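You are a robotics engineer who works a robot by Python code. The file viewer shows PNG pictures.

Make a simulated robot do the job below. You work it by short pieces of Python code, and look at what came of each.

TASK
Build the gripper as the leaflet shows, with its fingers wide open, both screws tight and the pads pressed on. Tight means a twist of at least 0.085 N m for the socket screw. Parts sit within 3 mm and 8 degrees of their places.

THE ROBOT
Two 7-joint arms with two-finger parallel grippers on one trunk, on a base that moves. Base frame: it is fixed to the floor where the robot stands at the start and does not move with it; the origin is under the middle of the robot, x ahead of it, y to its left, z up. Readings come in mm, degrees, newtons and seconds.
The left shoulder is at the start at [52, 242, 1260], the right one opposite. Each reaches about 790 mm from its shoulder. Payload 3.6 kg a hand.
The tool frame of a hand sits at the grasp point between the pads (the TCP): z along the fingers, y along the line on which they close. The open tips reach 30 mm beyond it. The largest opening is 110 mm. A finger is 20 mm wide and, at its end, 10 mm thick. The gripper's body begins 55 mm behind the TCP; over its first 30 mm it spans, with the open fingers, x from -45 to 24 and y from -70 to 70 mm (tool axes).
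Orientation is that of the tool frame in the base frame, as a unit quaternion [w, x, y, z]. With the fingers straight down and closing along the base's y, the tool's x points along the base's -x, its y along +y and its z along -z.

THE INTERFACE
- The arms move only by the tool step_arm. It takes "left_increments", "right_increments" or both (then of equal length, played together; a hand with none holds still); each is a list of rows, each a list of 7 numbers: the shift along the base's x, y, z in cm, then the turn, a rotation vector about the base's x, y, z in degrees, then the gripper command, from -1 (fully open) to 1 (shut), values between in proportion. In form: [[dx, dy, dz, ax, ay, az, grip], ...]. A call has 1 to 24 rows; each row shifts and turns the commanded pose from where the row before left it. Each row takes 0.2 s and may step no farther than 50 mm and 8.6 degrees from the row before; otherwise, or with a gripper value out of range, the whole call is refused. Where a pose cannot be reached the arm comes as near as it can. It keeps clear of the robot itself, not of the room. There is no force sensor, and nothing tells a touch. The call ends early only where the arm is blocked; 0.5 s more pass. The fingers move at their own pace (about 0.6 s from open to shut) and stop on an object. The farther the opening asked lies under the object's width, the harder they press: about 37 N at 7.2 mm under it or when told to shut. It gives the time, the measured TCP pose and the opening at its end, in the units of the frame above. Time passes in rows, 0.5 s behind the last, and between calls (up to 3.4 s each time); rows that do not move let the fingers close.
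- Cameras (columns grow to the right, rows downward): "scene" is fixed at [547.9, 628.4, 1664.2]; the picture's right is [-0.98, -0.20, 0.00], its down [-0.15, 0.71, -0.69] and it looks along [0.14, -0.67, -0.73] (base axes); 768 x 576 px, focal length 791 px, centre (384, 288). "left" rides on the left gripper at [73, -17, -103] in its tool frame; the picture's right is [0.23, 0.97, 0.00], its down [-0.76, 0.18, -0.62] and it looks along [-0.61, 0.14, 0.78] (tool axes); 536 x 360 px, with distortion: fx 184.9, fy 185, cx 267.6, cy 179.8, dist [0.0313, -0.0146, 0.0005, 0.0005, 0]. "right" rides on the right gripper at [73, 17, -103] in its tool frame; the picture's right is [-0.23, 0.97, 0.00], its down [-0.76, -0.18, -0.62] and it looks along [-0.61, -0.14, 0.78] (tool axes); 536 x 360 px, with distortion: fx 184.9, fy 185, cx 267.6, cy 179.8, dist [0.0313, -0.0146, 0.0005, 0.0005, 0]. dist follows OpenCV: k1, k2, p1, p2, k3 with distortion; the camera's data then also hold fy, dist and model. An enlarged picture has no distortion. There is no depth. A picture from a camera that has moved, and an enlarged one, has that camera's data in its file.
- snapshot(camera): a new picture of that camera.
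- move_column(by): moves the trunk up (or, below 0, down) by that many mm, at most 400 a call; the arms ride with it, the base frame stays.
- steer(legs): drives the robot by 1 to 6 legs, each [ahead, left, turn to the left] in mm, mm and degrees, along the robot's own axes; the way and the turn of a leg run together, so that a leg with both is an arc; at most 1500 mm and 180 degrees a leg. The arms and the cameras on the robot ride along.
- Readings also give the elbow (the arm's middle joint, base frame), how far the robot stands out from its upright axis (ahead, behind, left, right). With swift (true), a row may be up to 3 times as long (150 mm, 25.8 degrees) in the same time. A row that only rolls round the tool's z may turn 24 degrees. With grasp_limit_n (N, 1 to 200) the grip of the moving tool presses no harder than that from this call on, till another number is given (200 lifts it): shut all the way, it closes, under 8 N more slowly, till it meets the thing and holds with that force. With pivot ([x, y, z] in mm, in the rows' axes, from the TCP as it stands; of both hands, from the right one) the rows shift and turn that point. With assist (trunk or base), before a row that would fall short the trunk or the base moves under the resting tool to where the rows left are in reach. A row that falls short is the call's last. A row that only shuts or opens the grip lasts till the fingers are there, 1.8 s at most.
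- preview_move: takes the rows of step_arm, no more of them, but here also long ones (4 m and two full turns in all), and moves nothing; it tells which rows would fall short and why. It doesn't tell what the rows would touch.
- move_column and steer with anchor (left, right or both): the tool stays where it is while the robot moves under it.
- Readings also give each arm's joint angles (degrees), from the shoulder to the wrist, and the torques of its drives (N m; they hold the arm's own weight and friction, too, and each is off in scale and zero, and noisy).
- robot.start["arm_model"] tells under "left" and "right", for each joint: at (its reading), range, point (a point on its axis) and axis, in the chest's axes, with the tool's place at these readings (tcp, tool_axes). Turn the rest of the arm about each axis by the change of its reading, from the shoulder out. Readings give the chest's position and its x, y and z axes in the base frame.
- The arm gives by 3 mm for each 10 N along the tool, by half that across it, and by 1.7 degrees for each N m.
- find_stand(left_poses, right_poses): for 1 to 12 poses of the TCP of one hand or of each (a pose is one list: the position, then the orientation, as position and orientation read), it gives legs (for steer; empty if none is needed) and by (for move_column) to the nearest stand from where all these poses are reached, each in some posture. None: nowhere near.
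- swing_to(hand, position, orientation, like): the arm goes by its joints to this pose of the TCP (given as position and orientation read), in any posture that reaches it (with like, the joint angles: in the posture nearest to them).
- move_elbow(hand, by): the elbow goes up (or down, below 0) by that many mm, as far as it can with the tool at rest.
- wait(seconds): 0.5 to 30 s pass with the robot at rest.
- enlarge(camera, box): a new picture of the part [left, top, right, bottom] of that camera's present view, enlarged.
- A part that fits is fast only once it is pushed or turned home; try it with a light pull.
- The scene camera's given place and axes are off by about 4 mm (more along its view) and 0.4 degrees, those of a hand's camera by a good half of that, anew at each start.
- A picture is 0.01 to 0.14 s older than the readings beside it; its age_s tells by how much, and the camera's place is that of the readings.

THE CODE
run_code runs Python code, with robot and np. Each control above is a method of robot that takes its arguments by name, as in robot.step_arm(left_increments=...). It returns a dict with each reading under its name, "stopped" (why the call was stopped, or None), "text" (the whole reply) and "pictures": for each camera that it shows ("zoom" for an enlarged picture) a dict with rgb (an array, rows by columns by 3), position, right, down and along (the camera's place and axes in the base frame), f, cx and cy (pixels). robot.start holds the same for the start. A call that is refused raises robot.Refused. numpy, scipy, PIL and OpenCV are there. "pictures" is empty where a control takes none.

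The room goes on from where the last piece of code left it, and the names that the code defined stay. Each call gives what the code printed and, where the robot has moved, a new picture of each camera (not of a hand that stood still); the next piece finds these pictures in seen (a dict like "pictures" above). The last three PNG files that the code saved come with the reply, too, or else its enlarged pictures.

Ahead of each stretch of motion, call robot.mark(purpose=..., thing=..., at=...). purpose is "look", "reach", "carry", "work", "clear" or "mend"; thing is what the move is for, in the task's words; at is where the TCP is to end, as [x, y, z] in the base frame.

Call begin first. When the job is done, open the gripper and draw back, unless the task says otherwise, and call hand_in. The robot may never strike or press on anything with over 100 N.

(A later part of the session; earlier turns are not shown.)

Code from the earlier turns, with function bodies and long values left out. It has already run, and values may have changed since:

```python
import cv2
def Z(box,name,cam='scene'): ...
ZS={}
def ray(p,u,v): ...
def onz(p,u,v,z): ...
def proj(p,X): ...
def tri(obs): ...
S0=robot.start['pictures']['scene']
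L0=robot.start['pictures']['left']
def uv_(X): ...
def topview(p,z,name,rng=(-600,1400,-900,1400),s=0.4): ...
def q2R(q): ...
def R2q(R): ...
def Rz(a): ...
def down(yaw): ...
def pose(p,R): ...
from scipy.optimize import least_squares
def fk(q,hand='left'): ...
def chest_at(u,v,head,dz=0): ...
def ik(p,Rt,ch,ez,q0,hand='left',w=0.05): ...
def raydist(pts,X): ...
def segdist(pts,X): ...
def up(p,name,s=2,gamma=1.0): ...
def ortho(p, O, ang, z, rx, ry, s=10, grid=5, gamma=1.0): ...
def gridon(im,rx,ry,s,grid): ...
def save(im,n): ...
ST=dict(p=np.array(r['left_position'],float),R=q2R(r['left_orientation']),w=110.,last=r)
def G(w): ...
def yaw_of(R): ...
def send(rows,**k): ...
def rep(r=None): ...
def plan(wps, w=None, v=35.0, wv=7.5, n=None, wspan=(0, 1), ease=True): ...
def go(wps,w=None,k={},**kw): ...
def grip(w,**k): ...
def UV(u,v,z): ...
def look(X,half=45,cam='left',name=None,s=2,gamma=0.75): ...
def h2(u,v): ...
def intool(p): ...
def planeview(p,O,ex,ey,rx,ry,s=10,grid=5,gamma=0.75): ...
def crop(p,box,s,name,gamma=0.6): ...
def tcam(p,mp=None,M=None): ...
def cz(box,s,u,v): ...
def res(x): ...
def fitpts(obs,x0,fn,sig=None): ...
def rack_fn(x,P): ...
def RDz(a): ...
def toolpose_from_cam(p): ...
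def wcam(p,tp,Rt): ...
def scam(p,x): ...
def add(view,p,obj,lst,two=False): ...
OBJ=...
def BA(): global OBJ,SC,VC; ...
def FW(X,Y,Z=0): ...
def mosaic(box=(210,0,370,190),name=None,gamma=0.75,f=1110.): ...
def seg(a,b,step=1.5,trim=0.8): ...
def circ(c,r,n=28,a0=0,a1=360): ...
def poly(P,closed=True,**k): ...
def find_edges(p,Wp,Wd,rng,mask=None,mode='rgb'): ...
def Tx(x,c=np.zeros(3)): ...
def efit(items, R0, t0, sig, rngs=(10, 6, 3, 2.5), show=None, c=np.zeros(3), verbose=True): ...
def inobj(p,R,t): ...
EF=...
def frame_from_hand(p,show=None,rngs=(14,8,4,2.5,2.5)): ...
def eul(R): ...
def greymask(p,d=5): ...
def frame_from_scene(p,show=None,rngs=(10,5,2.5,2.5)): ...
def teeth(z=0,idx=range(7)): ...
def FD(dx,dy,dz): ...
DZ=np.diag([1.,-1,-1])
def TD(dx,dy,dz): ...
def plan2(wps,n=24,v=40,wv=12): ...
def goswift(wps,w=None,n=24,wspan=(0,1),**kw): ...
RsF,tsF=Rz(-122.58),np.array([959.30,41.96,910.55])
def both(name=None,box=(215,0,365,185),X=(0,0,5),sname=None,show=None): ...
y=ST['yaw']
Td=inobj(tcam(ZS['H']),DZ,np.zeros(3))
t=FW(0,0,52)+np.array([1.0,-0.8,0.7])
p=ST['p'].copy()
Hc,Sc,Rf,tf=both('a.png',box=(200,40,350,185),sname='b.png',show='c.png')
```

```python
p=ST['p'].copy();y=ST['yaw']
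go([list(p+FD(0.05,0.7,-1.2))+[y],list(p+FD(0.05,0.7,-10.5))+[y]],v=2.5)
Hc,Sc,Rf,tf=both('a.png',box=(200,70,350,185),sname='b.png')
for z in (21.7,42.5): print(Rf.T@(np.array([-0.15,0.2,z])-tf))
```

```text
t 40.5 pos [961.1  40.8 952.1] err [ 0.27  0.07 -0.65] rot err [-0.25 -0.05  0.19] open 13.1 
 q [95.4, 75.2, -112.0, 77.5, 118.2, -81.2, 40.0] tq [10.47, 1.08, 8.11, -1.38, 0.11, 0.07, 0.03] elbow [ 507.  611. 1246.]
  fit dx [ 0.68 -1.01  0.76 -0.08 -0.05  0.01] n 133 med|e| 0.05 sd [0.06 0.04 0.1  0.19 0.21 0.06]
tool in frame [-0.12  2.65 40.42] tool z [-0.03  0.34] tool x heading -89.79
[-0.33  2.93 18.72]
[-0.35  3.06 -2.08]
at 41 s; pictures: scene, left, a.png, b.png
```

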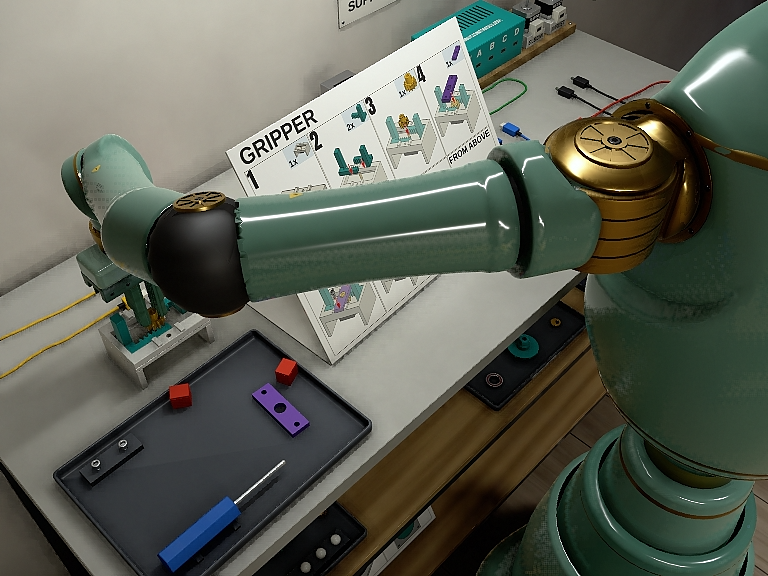

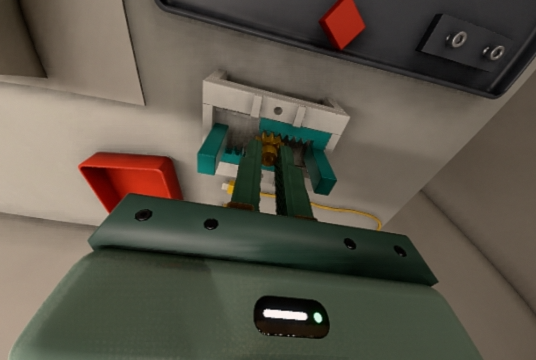

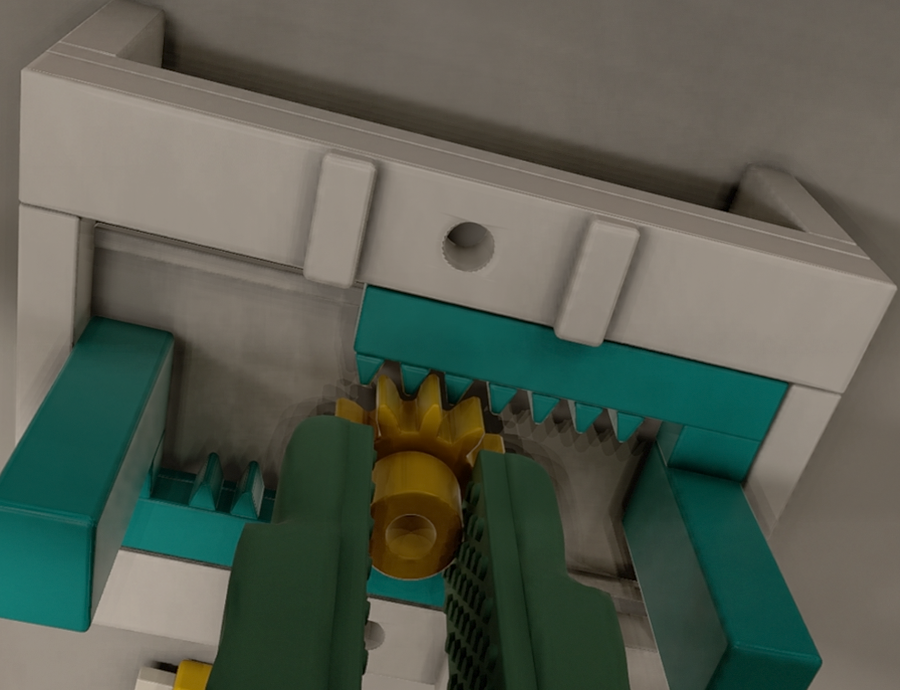

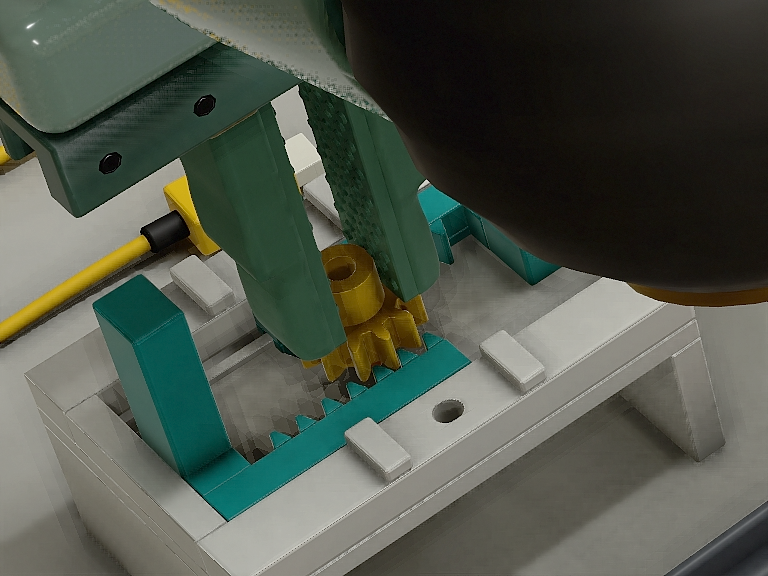

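```python
# richer frame model: add the lug tops, and the seams at the end walls
def lugs(z=3.0): return np.vstack([poly([(sx*13.6,sy*24.6,z),(sx*19.8,sy*24.6,z),(sx*19.8,sy*39.8,z),(sx*13.6,sy*39.8,z)],step=1.5) for sx in(-1,1) for sy in(-1,1)])
SEAM=np.vstack([seg((sx*49,sy*24.4,0),(sx*55.5,sy*24.4,0),0.7) for sx in(-1,1) for sy in(-1,1)])
def scene_shift(p,ref):
    # frame motion in the scene picture: template match on the near wall's top
    out=[]
    for X,Y in((0,-32),(-16,-32),(16,-32),(-52,-30),(-42,-34)):
        c=proj(inobj(scam(ref,SC),*REFPOSE),[X,Y,0])[0];u,v=int(c[0]),int(c[1])
        a=cv2.cvtColor(ref['rgb'],cv2.COLOR_RGB2GRAY).astype('f4');b=cv2.cvtColor(p['rgb'],cv2.COLOR_RGB2GRAY).astype('f4')
        hp=lambda x:cv2.GaussianBlur(x,(0,0),0.8)-cv2.GaussianBlur(x,(0,0),4)
        du=p['cx']-ref['cx'];dv=p['cy']-ref['cy'];u2=int(round(u+du));v2=int(round(v+dv));k=24;s=20
        A=hp(a)[v-k:v+k,u-k:u+k];B=hp(b)[max(0,v2-k-s):v2+k+s,u2-k-s:u2+k+s]
        m=cv2.matchTemplate(B,A,cv2.TM_CCOEFF_NORMED);m2=cv2.resize(m,None,fx=8,fy=8,interpolation=cv2.INTER_CUBIC);j,i=np.unravel_index(m2.argmax(),m2.shape)
        q=np.array([(i+0.5)/8-0.5-s+u2-u,(j+0.5)/8-0.5-s+v2-v])+c
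        out.append((X,Y,*(onz(inobj(scam(p,SC),*REFPOSE),*q,0)[:2]-[X,Y]),m.max()))
    return np.array(out)
REF=ZS['G_S'];REFPOSE=(RsF.copy(),tsF.copy())
def upd_frame(p,verbose=True):
    global RsF,tsF
    o=scene_shift(p,REF);g=o[:,4]>0.55
    A=np.vstack([np.stack([np.ones(g.sum()),np.zeros(g.sum()),-o[g,1]],1),np.stack([np.zeros(g.sum()),np.ones(g.sum()),o[g,0]],1)]);b=np.r_[o[g,2],o[g,3]]
    x=np.linalg.lstsq(A,b,rcond=None)[0]
    if verbose: print('frame shift',x[:2],'deg %.2f'%np.degrees(x[2]),'res',np.abs(A@x-b).max().round(2),o[:,4])
    RsF=REFPOSE[0]@Rz(np.degrees(x[2]));tsF=REFPOSE[1]+REFPOSE[0]@[x[0],x[1],0]
    OBJ['frame']=np.r_[tsF,eul(RsF)[2]]
Sx=robot.enlarge(camera='scene',box=[int(v) for v in (lambda u,v:(u-64,v-48,u+64,v+48))(*proj(S0,FW(0,0,5))[0])])['pictures']['zoom']
print(Sx['cx'],REF['cx'],Sx['cy'],REF['cy']);upd_frame(Sx)
D=mosaic((190,55,360,195));Rf,tf=frame_from_hand(D,'a.png',rngs=(20,10,5,2.5,2.5));print(-Rf.T@tf)
```

```text
1740.0 1740.0 126.0 126.0
frame shift [1.04 1.06] deg 0.26 res 4.26 [0.98 0.95 0.94 0.92 0.93]
  fit dx [-0.43  0.32  0.71 -0.34 -0.28 -0.18] n 193 med|e| 0.25 sd [0.04 0.03 0.07 0.1  0.12 0.05]
[ 0.13  0.07 40.46]
at 41 s; pictures: a.png
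```

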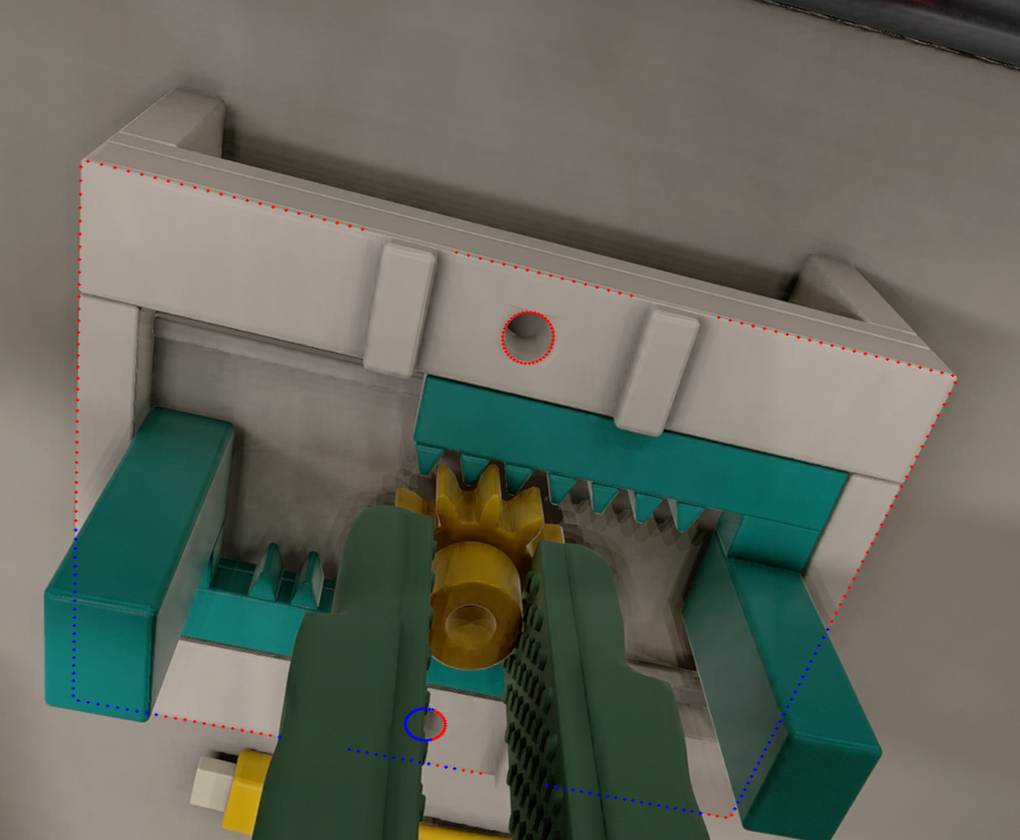

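```python
def upd_frame(p,verbose=True):
    global RsF,tsF
    o=scene_shift(p,REF)[:4];g=o[:,4]>0.6
    A=np.vstack([np.stack([np.ones(g.sum()),np.zeros(g.sum()),-o[g,1]],1),np.stack([np.zeros(g.sum()),np.ones(g.sum()),o[g,0]],1)]);b=np.r_[o[g,2],o[g,3]]
    x=least_squares(lambda x:A@(x*[1,1,0.01])-b,np.zeros(3),loss='cauchy',f_scale=0.15).x*[1,1,0.01]
    if verbose: print('frame shift',x[:2],'deg %.2f'%np.degrees(x[2]),'res',np.abs(A@x-b).max().round(2),o[:,4])
    RsF=REFPOSE[0]@Rz(np.degrees(x[2]));tsF=REFPOSE[1]+REFPOSE[0]@[x[0],x[1],0]
    OBJ['frame']=np.r_[tsF,eul(RsF)[2]]
SBOX=[int(v) for v in (lambda u,v:(u-64,v-48,u+64,v+48))(*proj(S0,FW(0,0,5))[0])]
def both(name=None,box=(190,55,360,195),sname=None,show=None,E=None):
    D=mosaic(box,name);Sx=robot.enlarge(camera='scene',box=SBOX)['pictures']['zoom']
    if sname: up(Sx,sname,1,0.75)
    try: upd_frame(Sx)
    except Exception as e: print('scene match failed',e)
    best=None
    for d in (0,1.5,-1.5):
        tp,Rt=toolpose_from_cam(D);f=OBJ['frame'];T=tcam(D);E_=EF if E is None else E;m=greymask(D)
        R,t=efit([(T,E_,m,'rgb')],Rt.T@Rz(f[3]),Rt.T@(f[:3]-tp)+[d,0,0],[3,3,3,.3,.3,1],(18,10,5,2.5,2.5),verbose=False)
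        a,n,ok=find_edges(T,E_[:,:3]@R.T+t,E_[:,3:]@R.T,2.5,m);e=np.abs(((proj(T,E_[:,:3]@R.T+t)-a)*n).sum(1));sc=(ok&(e<1)).sum()
        if best is None or sc>best[0]: best=(sc,R,t)
    sc,Rf,tf=best
    if show: efit([(T,E_,m,'rgb')],Rf,tf,[1e-3]*6,(2.5,),show=[show],verbose=False)
    print('n',sc,'tool in frame',-Rf.T@tf,'tool z',np.degrees(Rf.T[:2,2]),'tool x heading %.2f'%np.degrees(np.arctan2(Rf.T[1,0],Rf.T[0,0])))
    return inobj(tcam(D),Rf,tf),inobj(scam(Sx,SC),RsF,tsF),Rf,tf
upd_frame(Sx)
p=ST['p'].copy();y=ST['yaw']
go([list(p+FD(0,-0.4,-3))+[y],list(p+FD(0,-0.5,-8.3))+[y]],v=3)
Hc,Sc,Rf,tf=both('a.png',sname='b.png')
for z in (21.7,42.5): print(Rf.T@(np.array([-0.15,0.2,z])-tf))
```

```text
frame shift [0.1 1. ] deg 0.02 res 0.03 [0.98 0.95 0.94 0.92]
t 41.6 pos [959.8  40.5 944.2] err [-0.61 -0.5  -0.25] rot err [-0.22  0.06  0.19] open 13.1 
 q [94.1, 74.8, -112.0, 76.8, 117.9, -79.5, 39.0] tq [10.56, 1.3, 7.61, -2.15, 0.0, -0.14, -0.03] elbow [ 510.  607. 1245.]
frame shift [0.27 0.66] deg 0.04 res 0.04 [0.97 0.95 0.95 0.9 ]
n 165 tool in frame [-0.28 -0.13 32.21] tool z [-0.19  0.65] tool x heading -89.87
[-0.56  0.26 10.51]
[ -0.63   0.5  -10.29]
at 42 s; pictures: scene, left, a.png, b.png
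```

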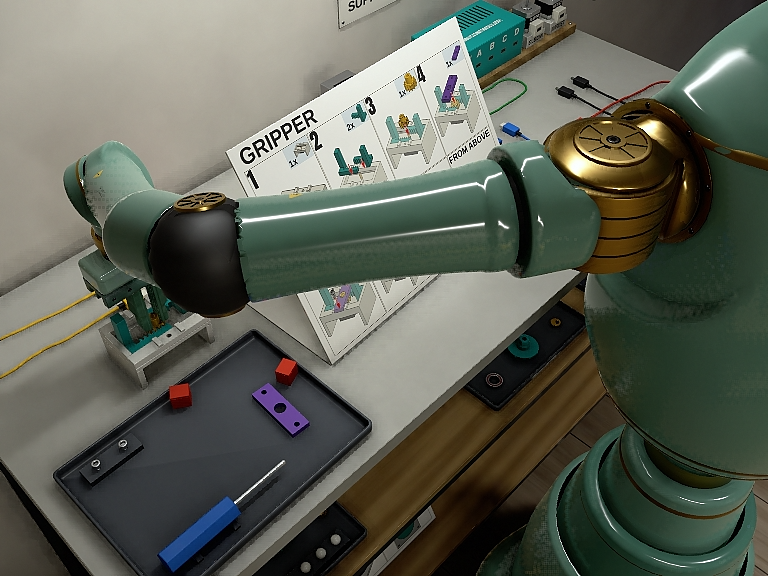

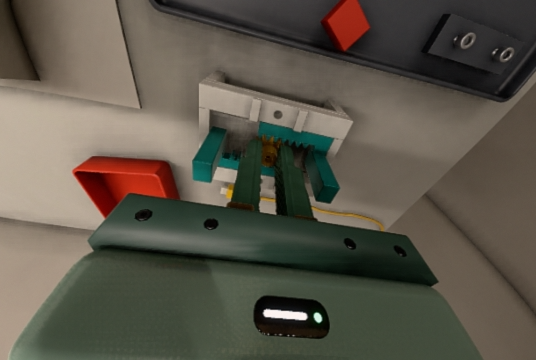

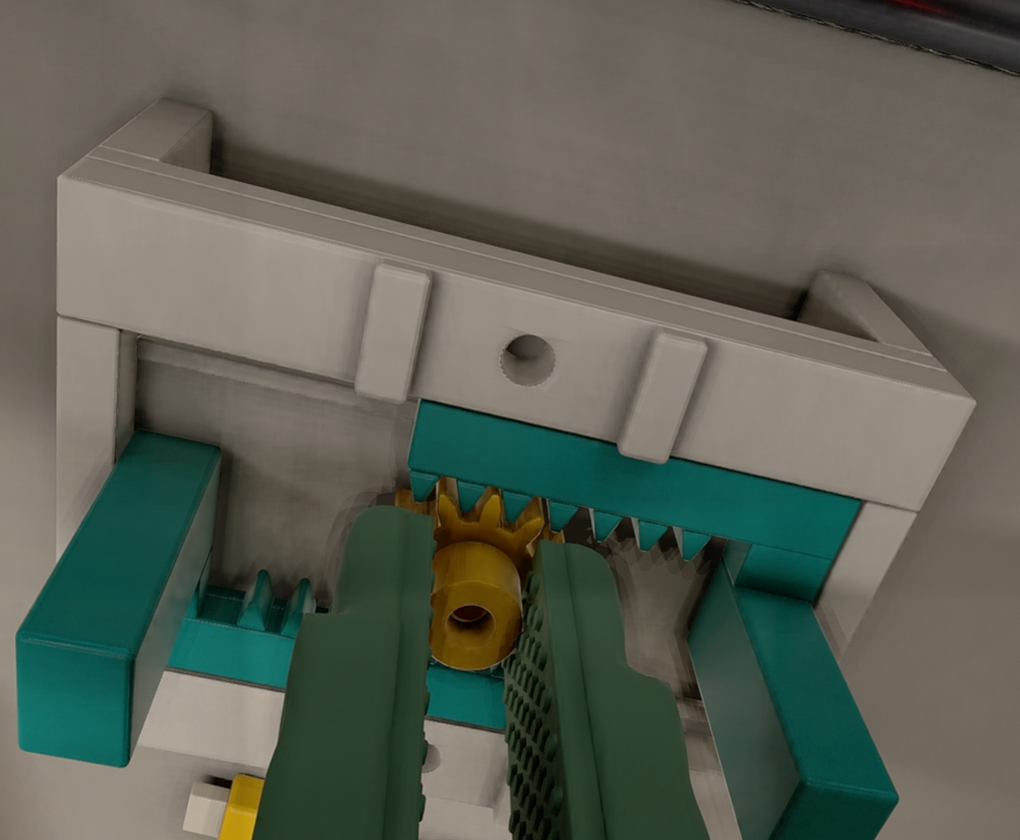

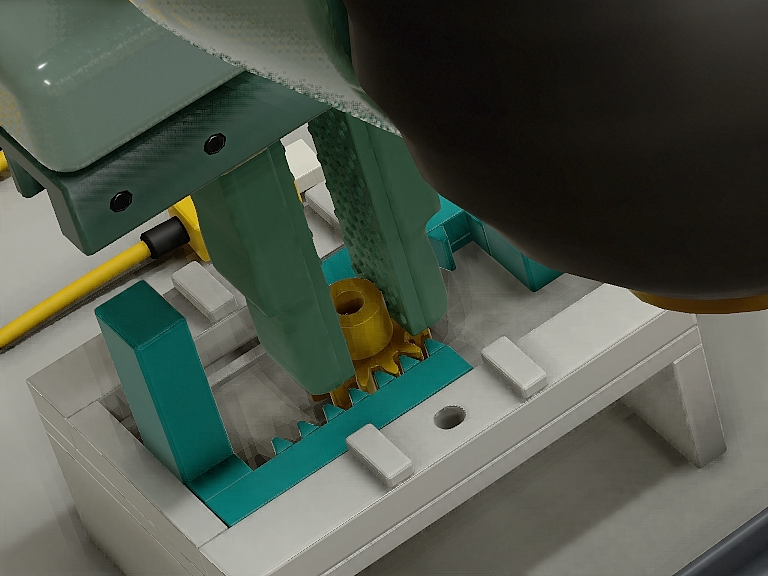

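```python
cur=robot.snapshot(camera='left')['pictures']['left']
T=tcam(cur)
for uv in [(128,195),(90,247),(412,237),(437,283),(95,252),(10,350),(432,288),(478,358),(55,290)]:
    o,d=ray(T,*uv);print(uv,o+d*(24-o[0])/d[0])
# leaflet corners
Sg=scam(S0,SC);Aw=dict(L0);Aw.update({k:ZS['A_frame'][k] for k in('position','right','down','along')});tp,Rt=toolpose_from_cam(Aw);Aw=wcam(Aw,tp+VC['A'][:3],Rt)
for a,b in [((227,151),(443,192)),((331,364),(373,17))]:
    X,e=tri([(Sg,*a),(Aw,*b)]);print(X,uv_(X),e)
Sb=scam(ZS['bar'],SC);b=OBJ['bar'];print(uv_(b[:3]),uv_(OBJ['pad1'][:3]))
save(ortho(Sb,b,b[3],b[2],(-25,60),(-48,55),s=9,gamma=0.7),'a.png')
```

```text
(128, 195) [ 24.   -53.53 -58.16]
(90, 247) [ 24.   -51.99 -77.14]
(412, 237) [ 24.    56.29 -56.75]
(437, 283) [ 24.    53.04 -75.29]
(95, 252) [ 24.   -50.09 -78.26]
(10, 350) [ 24.   -52.18 -98.05]
(432, 288) [ 24.    49.55 -77.2 ]
(478, 358) [ 24.    50.57 -94.57]
(55, 290) [ 24.   -51.97 -87.36]
[ 865.78  -50.44 1128.89] [ 749.2   436.83 1128.89] [5.13, 5.13]
[734.01  26.58 864.52] [596.82 428.11 864.52] [0.86, 0.86]
[587.2  520.59 870.9 ] [621.18 480.9  884.69]
at 42 s; pictures: a.png
```

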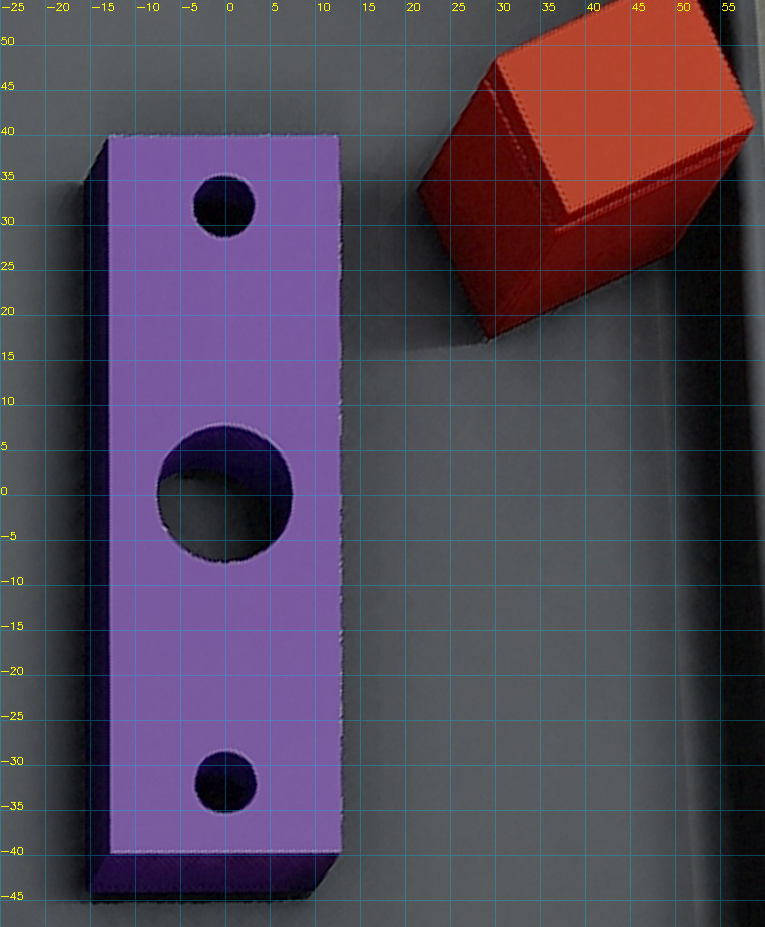

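```python
robot.mark(purpose='clear',thing='gear',at=[960,41,985])
send([[0,0,0,0,0,0,G(24)]]);ST['w']=24
b=OBJ['bar'][:3];p=ST['p'].copy()
robot.mark(purpose='reach',thing='cover bar',at=[float(b[0]),float(b[1]),895])
go([[p[0],p[1],968,-32.6],list(FW(0,-45,75))+[-33],UV(630,540,965)+[-34.5],[b[0]+1.3,b[1]-1.5,925,-35.0]],42,v=32,wspan=(0.45,0.9))
ZS['I']=mosaic((205,45,340,200),'a.png')
Sx=robot.enlarge(camera='scene',box=SBOX)['pictures']['zoom'];up(Sx,'b.png',1,0.75)
Td=inobj(tcam(ZS['I']),DZ,np.zeros(3));print(toolpose_from_cam(ZS['I'])[0]);save(ortho(Td,(0,0),0,-53,(-45,45),(-20,20),s=14,gamma=0.6),'c.png')
```

```text
t 44.6 pos [776.  106.8 925.8] err [-2.44 -0.65  0.8 ] rot err [-0.11  0.03  0.09] open 42.0 
 q [92.2, 102.9, -116.0, 124.3, 95.2, -77.6, 59.6] tq [3.33, 2.31, 7.39, -0.01, 0.16, -0.12, -0.04] elbow [ 370.  663. 1241.]
[776.63 107.56 924.68]
at 45 s; pictures: scene, left, a.png, b.png, c.png
```

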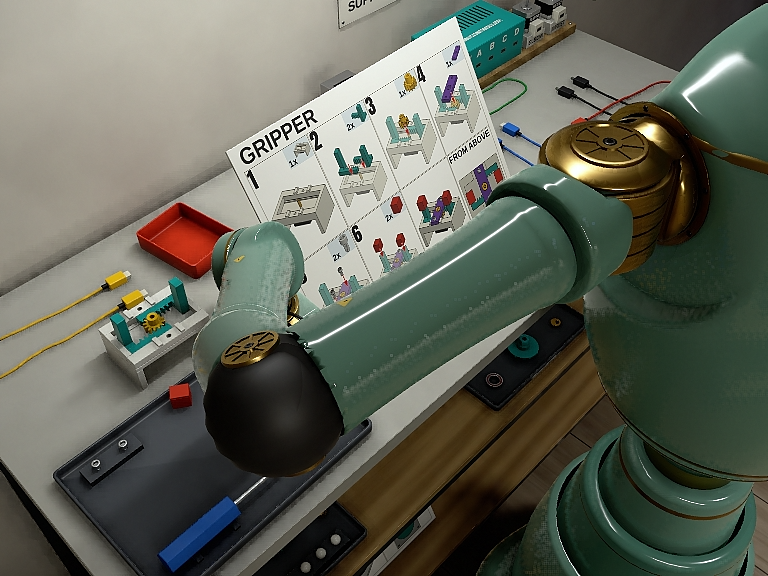

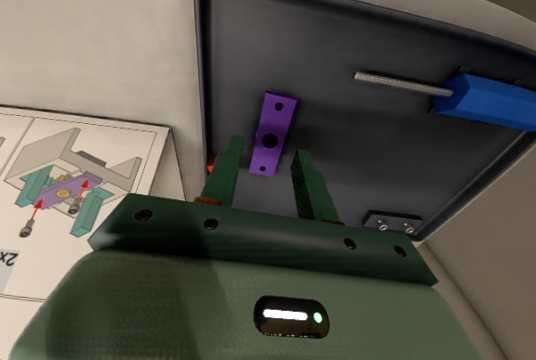

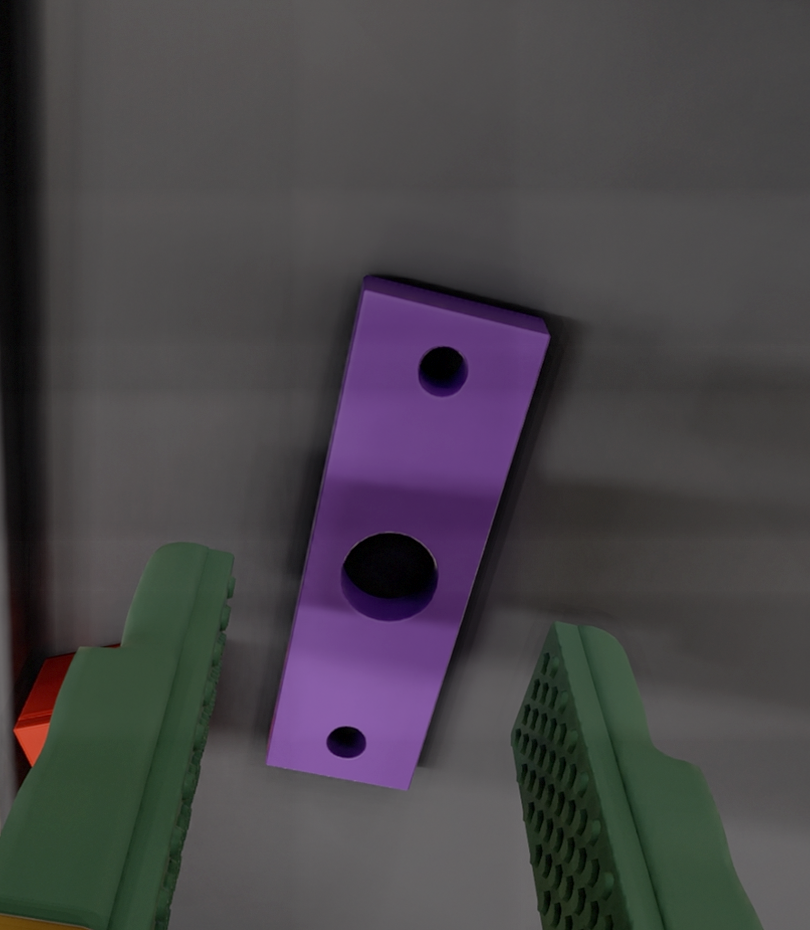

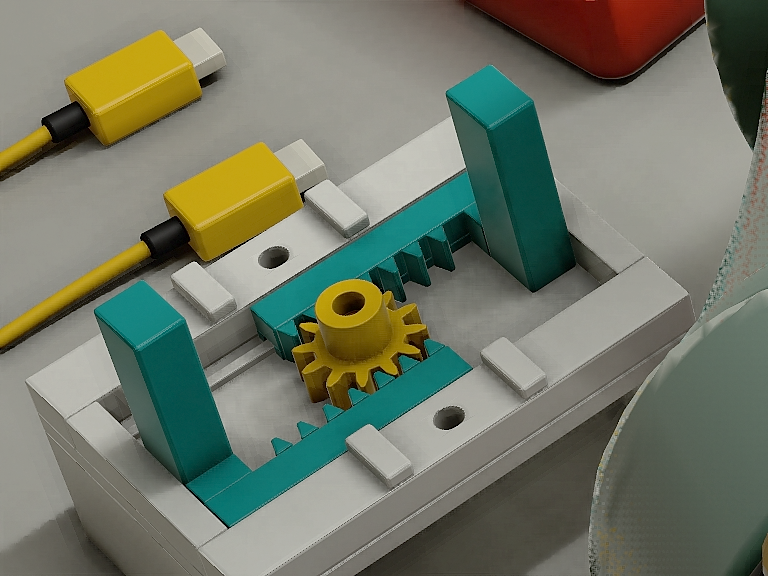

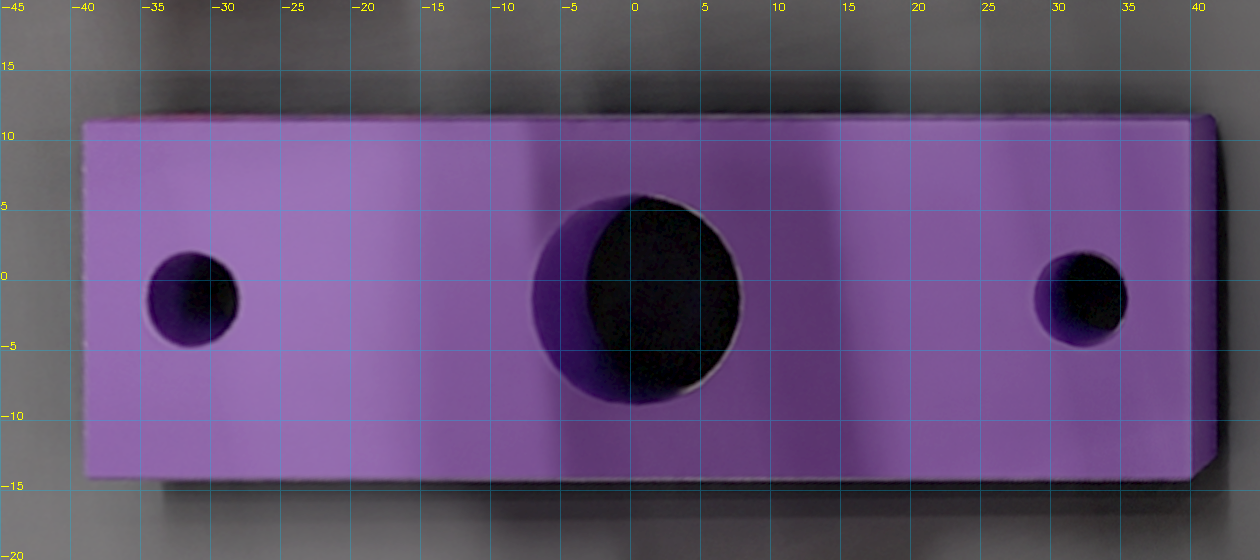

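```python
p=ST['p'].copy();y=ST['yaw']
go([list(p+TD(-0.1,1.5,15))+[y],list(p+TD(-0.1,1.5,30))+[y]],v=12)
grip(0)
ZS['J']=mosaic((215,45,330,200),'a.png')
EB=np.vstack([poly([(-40,-12.9,0),(40,-12.9,0),(40,12.9,0),(-40,12.9,0)],step=1.2),circ((32,0,0),3.45,30),circ((-32,0,0),3.45,30),circ((0,0,0),7.5,40)])
def nofinger(p,d=6):
    im=p['rgb'].astype('f4')+3;bad=(im[...,1]>im[...,0]*1.15)&(im[...,1]>im[...,2]*1.15)
    return ~cv2.dilate(cv2.morphologyEx(bad.astype('u1'),cv2.MORPH_OPEN,np.ones((3,3),'u1')),np.ones((2*d+1,2*d+1),'u1')).astype(bool)
Rb,tb=efit([(tcam(ZS['J']),EB,nofinger(ZS['J']),'rgb')],DZ,np.array([0,0,24.]),[2,2,2,.5,1,1],(10,5,2.5,2.5),show=['b.png']);print(tb,eul(DZ@Rb))
```

```text
t 45.7 pos [778.1 108.1 893.8] err [-1.28 -0.52 -1.2 ] rot err [-0.22  0.07  0.09] open 42.0 
 q [89.7, 99.4, -120.0, 120.6, 90.1, -69.6, 58.3] tq [3.51, 2.35, 6.8, 0.16, 0.09, -0.07, -0.06] elbow [ 385.  656. 1242.]
t 46.3 pos [778.4 107.9 894. ] err [-0.98 -0.72 -1.  ] rot err [-0.11  0.03  0.09] open 24.9 
 q [89.7, 99.3, -120.0, 120.6, 90.2, -69.7, 58.3] tq [3.1, 1.88, 6.52, 0.09, 0.0, 0.01, 0.04] elbow [ 386.  657. 1241.]
  fit dx [ 0.63  0.28  2.14 -0.18 -1.49  0.35] n 216 med|e| 0.49 sd [0.1  0.04 0.21 0.36 0.16 0.06]
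[ 0.63 -0.28 21.86] [-0.18 -1.49  0.35]
at 46 s; pictures: scene, left, a.png, b.png
```

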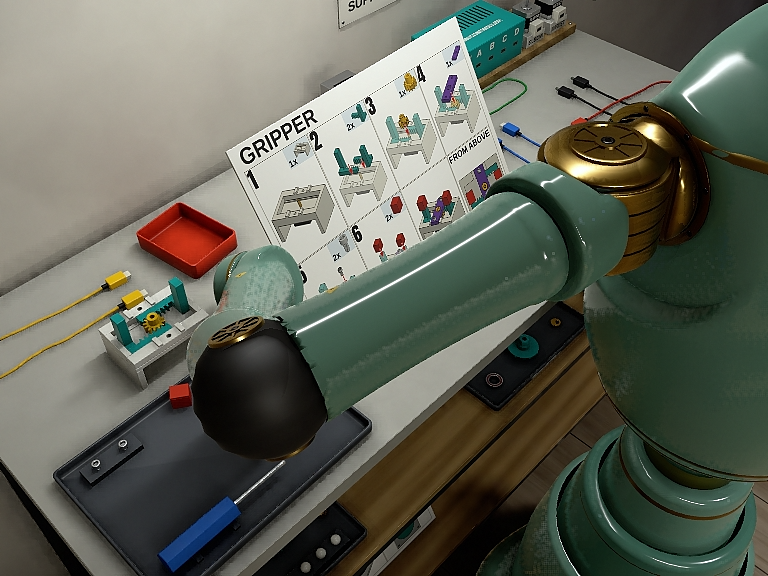

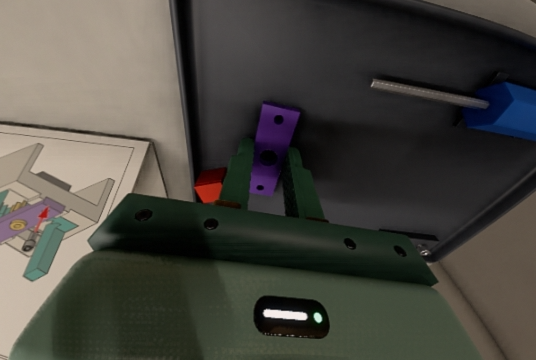

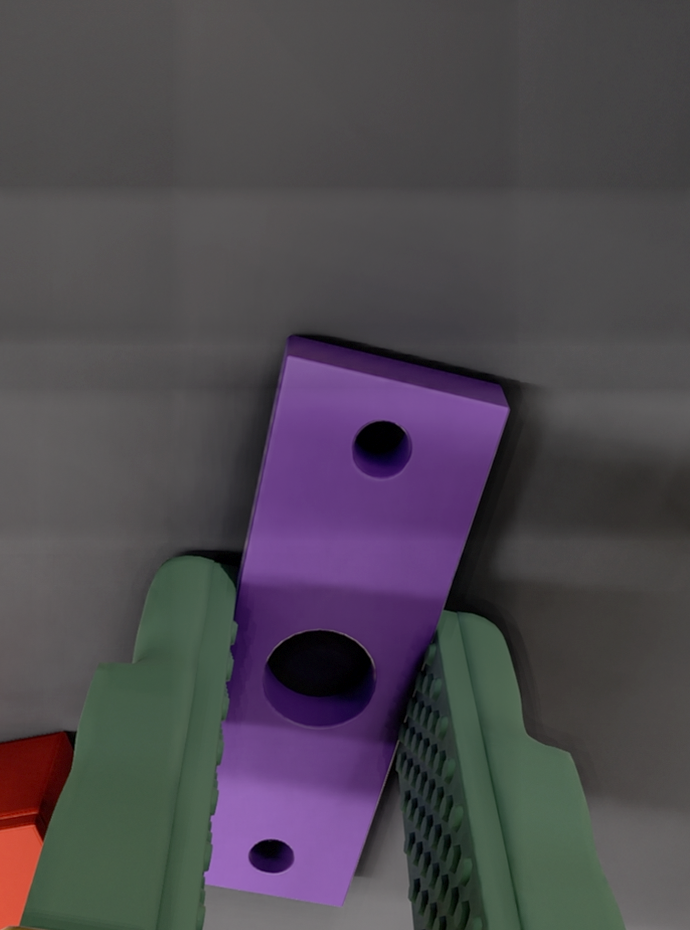

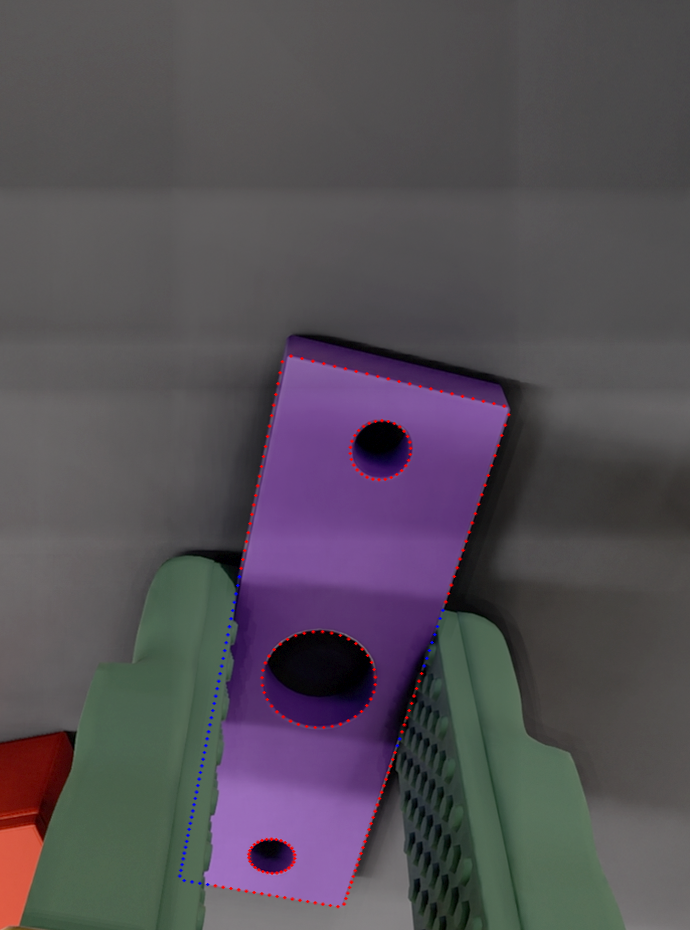

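```python
EB=np.vstack([poly([(-40,12.9,0),(-40,-12.9,0),(40,-12.9,0),(40,12.9,0)],False,step=1.2),seg((10,12.9,-8),(40,12.9,-8),1.2),circ((32,0,0),3.45,30),circ((-32,0,0),3.45,30),circ((0,0,0),7.5,40)])
Rb,tb=efit([(tcam(ZS['J']),EB,nofinger(ZS['J']),'rgb')],DZ,np.array([0,0,23.5]),[2,2,2,.5,1,1],(5,2.5,2.5));print(tb,eul(DZ@Rb))
t=FW(0,0,47.5)+np.array([1.0,-0.8,1.2]);p=ST['p'].copy()
robot.mark(purpose='carry',thing='cover bar',at=[float(t[0]),float(t[1]),942.5])
go([[p[0]+1,p[1]+1,930,-35],UV(660,556,975)+[-33.5],list(FW(0,-25,62))+[-32.6],list(t)+[-32.6]],v=30)
Hc,Sc,Rf,tf=both('a.png',sname='b.png',show='c.png')
print('bar in frame',Rf.T@(tb-tf),eul(Rf.T@Rb@Rz(90)))
```

```text
fit dx [ 0.31  0.11  0.95  0.26 -0.96  0.16] n 219 med|e| 0.26 sd [0.09 0.05 0.19 0.32 0.16 0.06]
[ 0.31 -0.11 22.55] [ 0.26 -0.96  0.16]
t 48.8 pos [959.6  39.9 960.9] err [-1.11 -0.68  1.65] rot err [-0.28 -0.16  0.08] open 24.9 
 q [90.0, 75.3, -105.1, 77.1, 117.3, -83.1, 40.7] tq [11.42, 2.73, 7.76, -1.34, 0.02, -0.01, 0.04] elbow [ 509.  608. 1243.]
frame shift [0.22 0.62] deg -0.16 res 0.08 [0.81 0.8  0.73 0.87]
n 127 tool in frame [ 0.15  0.75 47.81] tool z [-0.02  0.51] tool x heading -89.99
bar in frame [ 0.25  0.64 25.26] [-0.45 -0.24  0.17]
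at 49 s; pictures: scene, left, a.png, b.png, c.png
```

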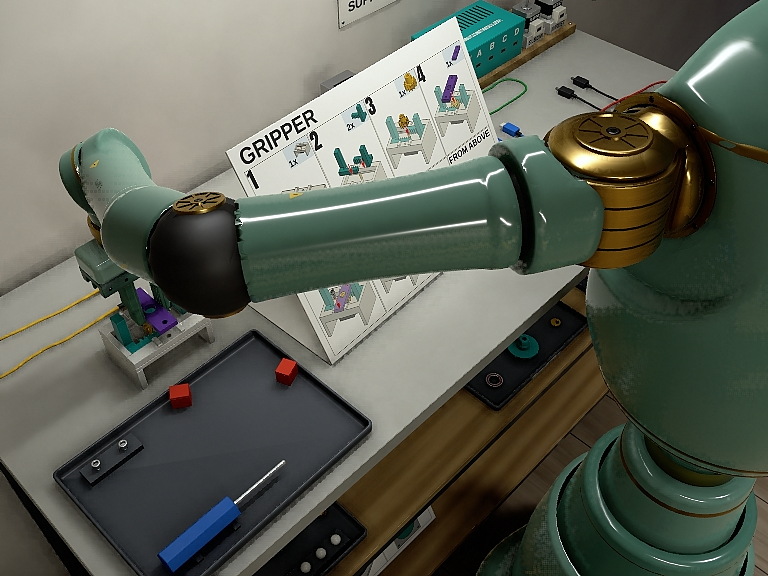

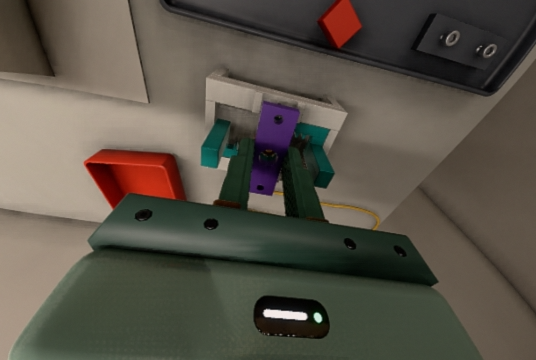

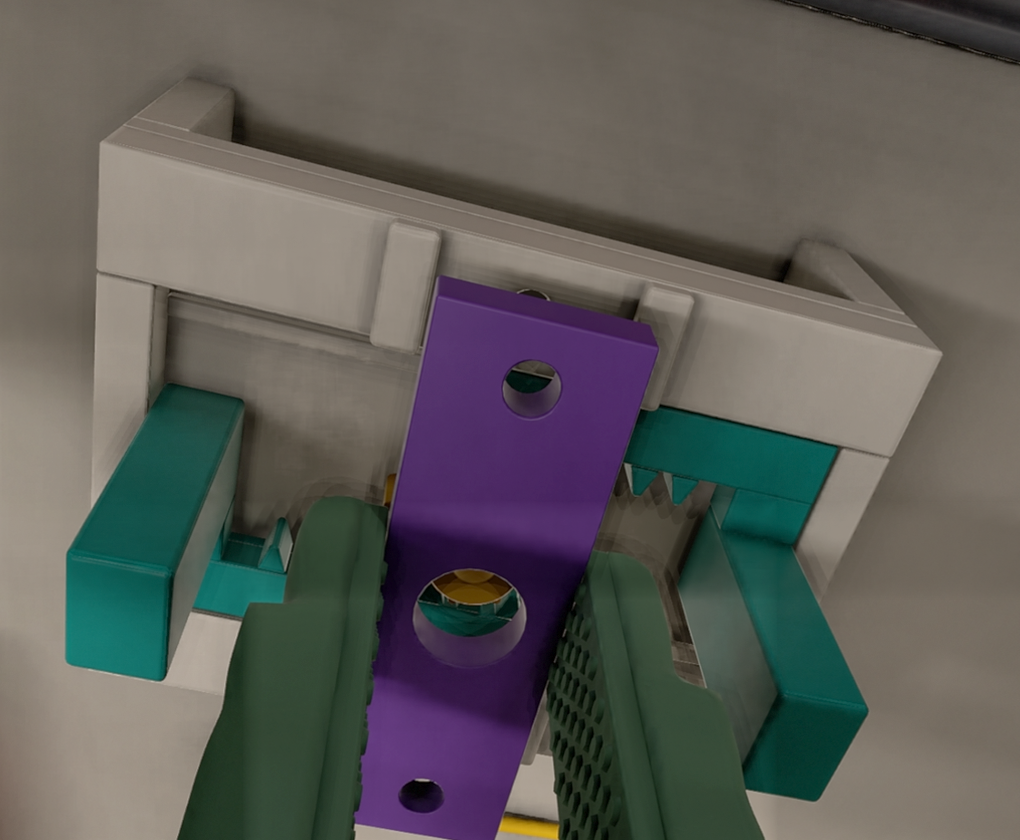

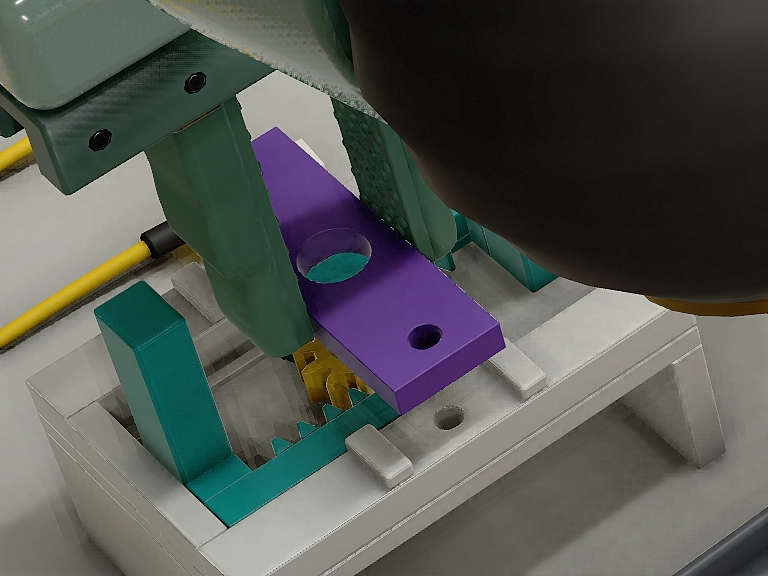

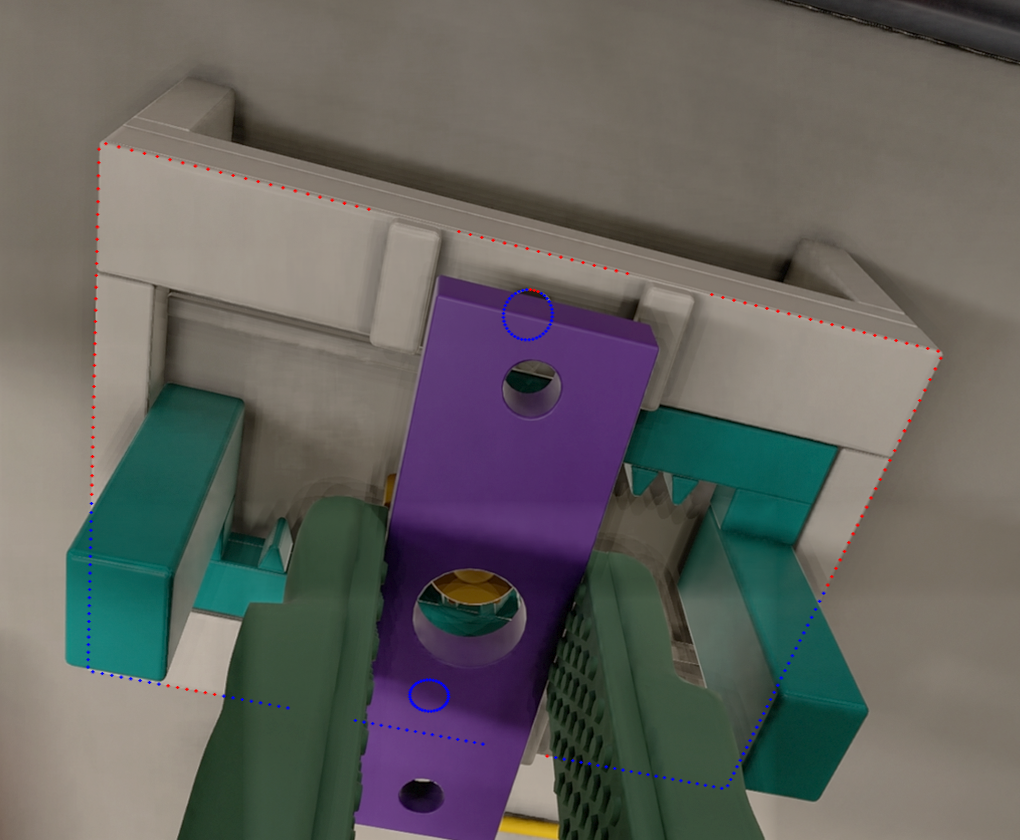

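```python
EBs=np.vstack([circ((32,0,0),3.45,30),circ((0,0,0),7.5,40),poly([(-40,-5,0),(-40,12.9,0),(40,12.9,0),(40,12.9,-8),(40,-12.9,-8),(10,-12.9,-8)],False,step=1.2),seg((40,-12.9,0),(40,12.9,0))])
R2,t2=efit([(Hc,EB,nofinger(Hc),'rgb'),(Sc,EBs,nofinger(Sc),'rgb')],Rf.T@Rb,Rf.T@(tb-tf),[2,2,2,.5,1,1],(6,3,2.5,2.5),show=[None,'b.png']);print(t2,eul(R2@Rz(90)));BT=(Rf@R2,Rf@t2+tf);print(BT[1])
save(np.hstack([ortho(c,(0,0),0,t2[2],(-18,18),(-45,45),s=10,gamma=0.6) for c in(Hc,Sc)]),'a.png')
```

```text
fit dx [-0.27 -0.04 -0.63  0.01  0.34  0.03] n 345 med|e| 0.49 sd [0.05 0.03 0.07 0.31 0.08 0.05]
[ 0.22  0.9  24.63] [-0.11 -0.25  0.21]
[ 0.05 -0.07 23.18]
at 49 s; pictures: b.png, a.png
```

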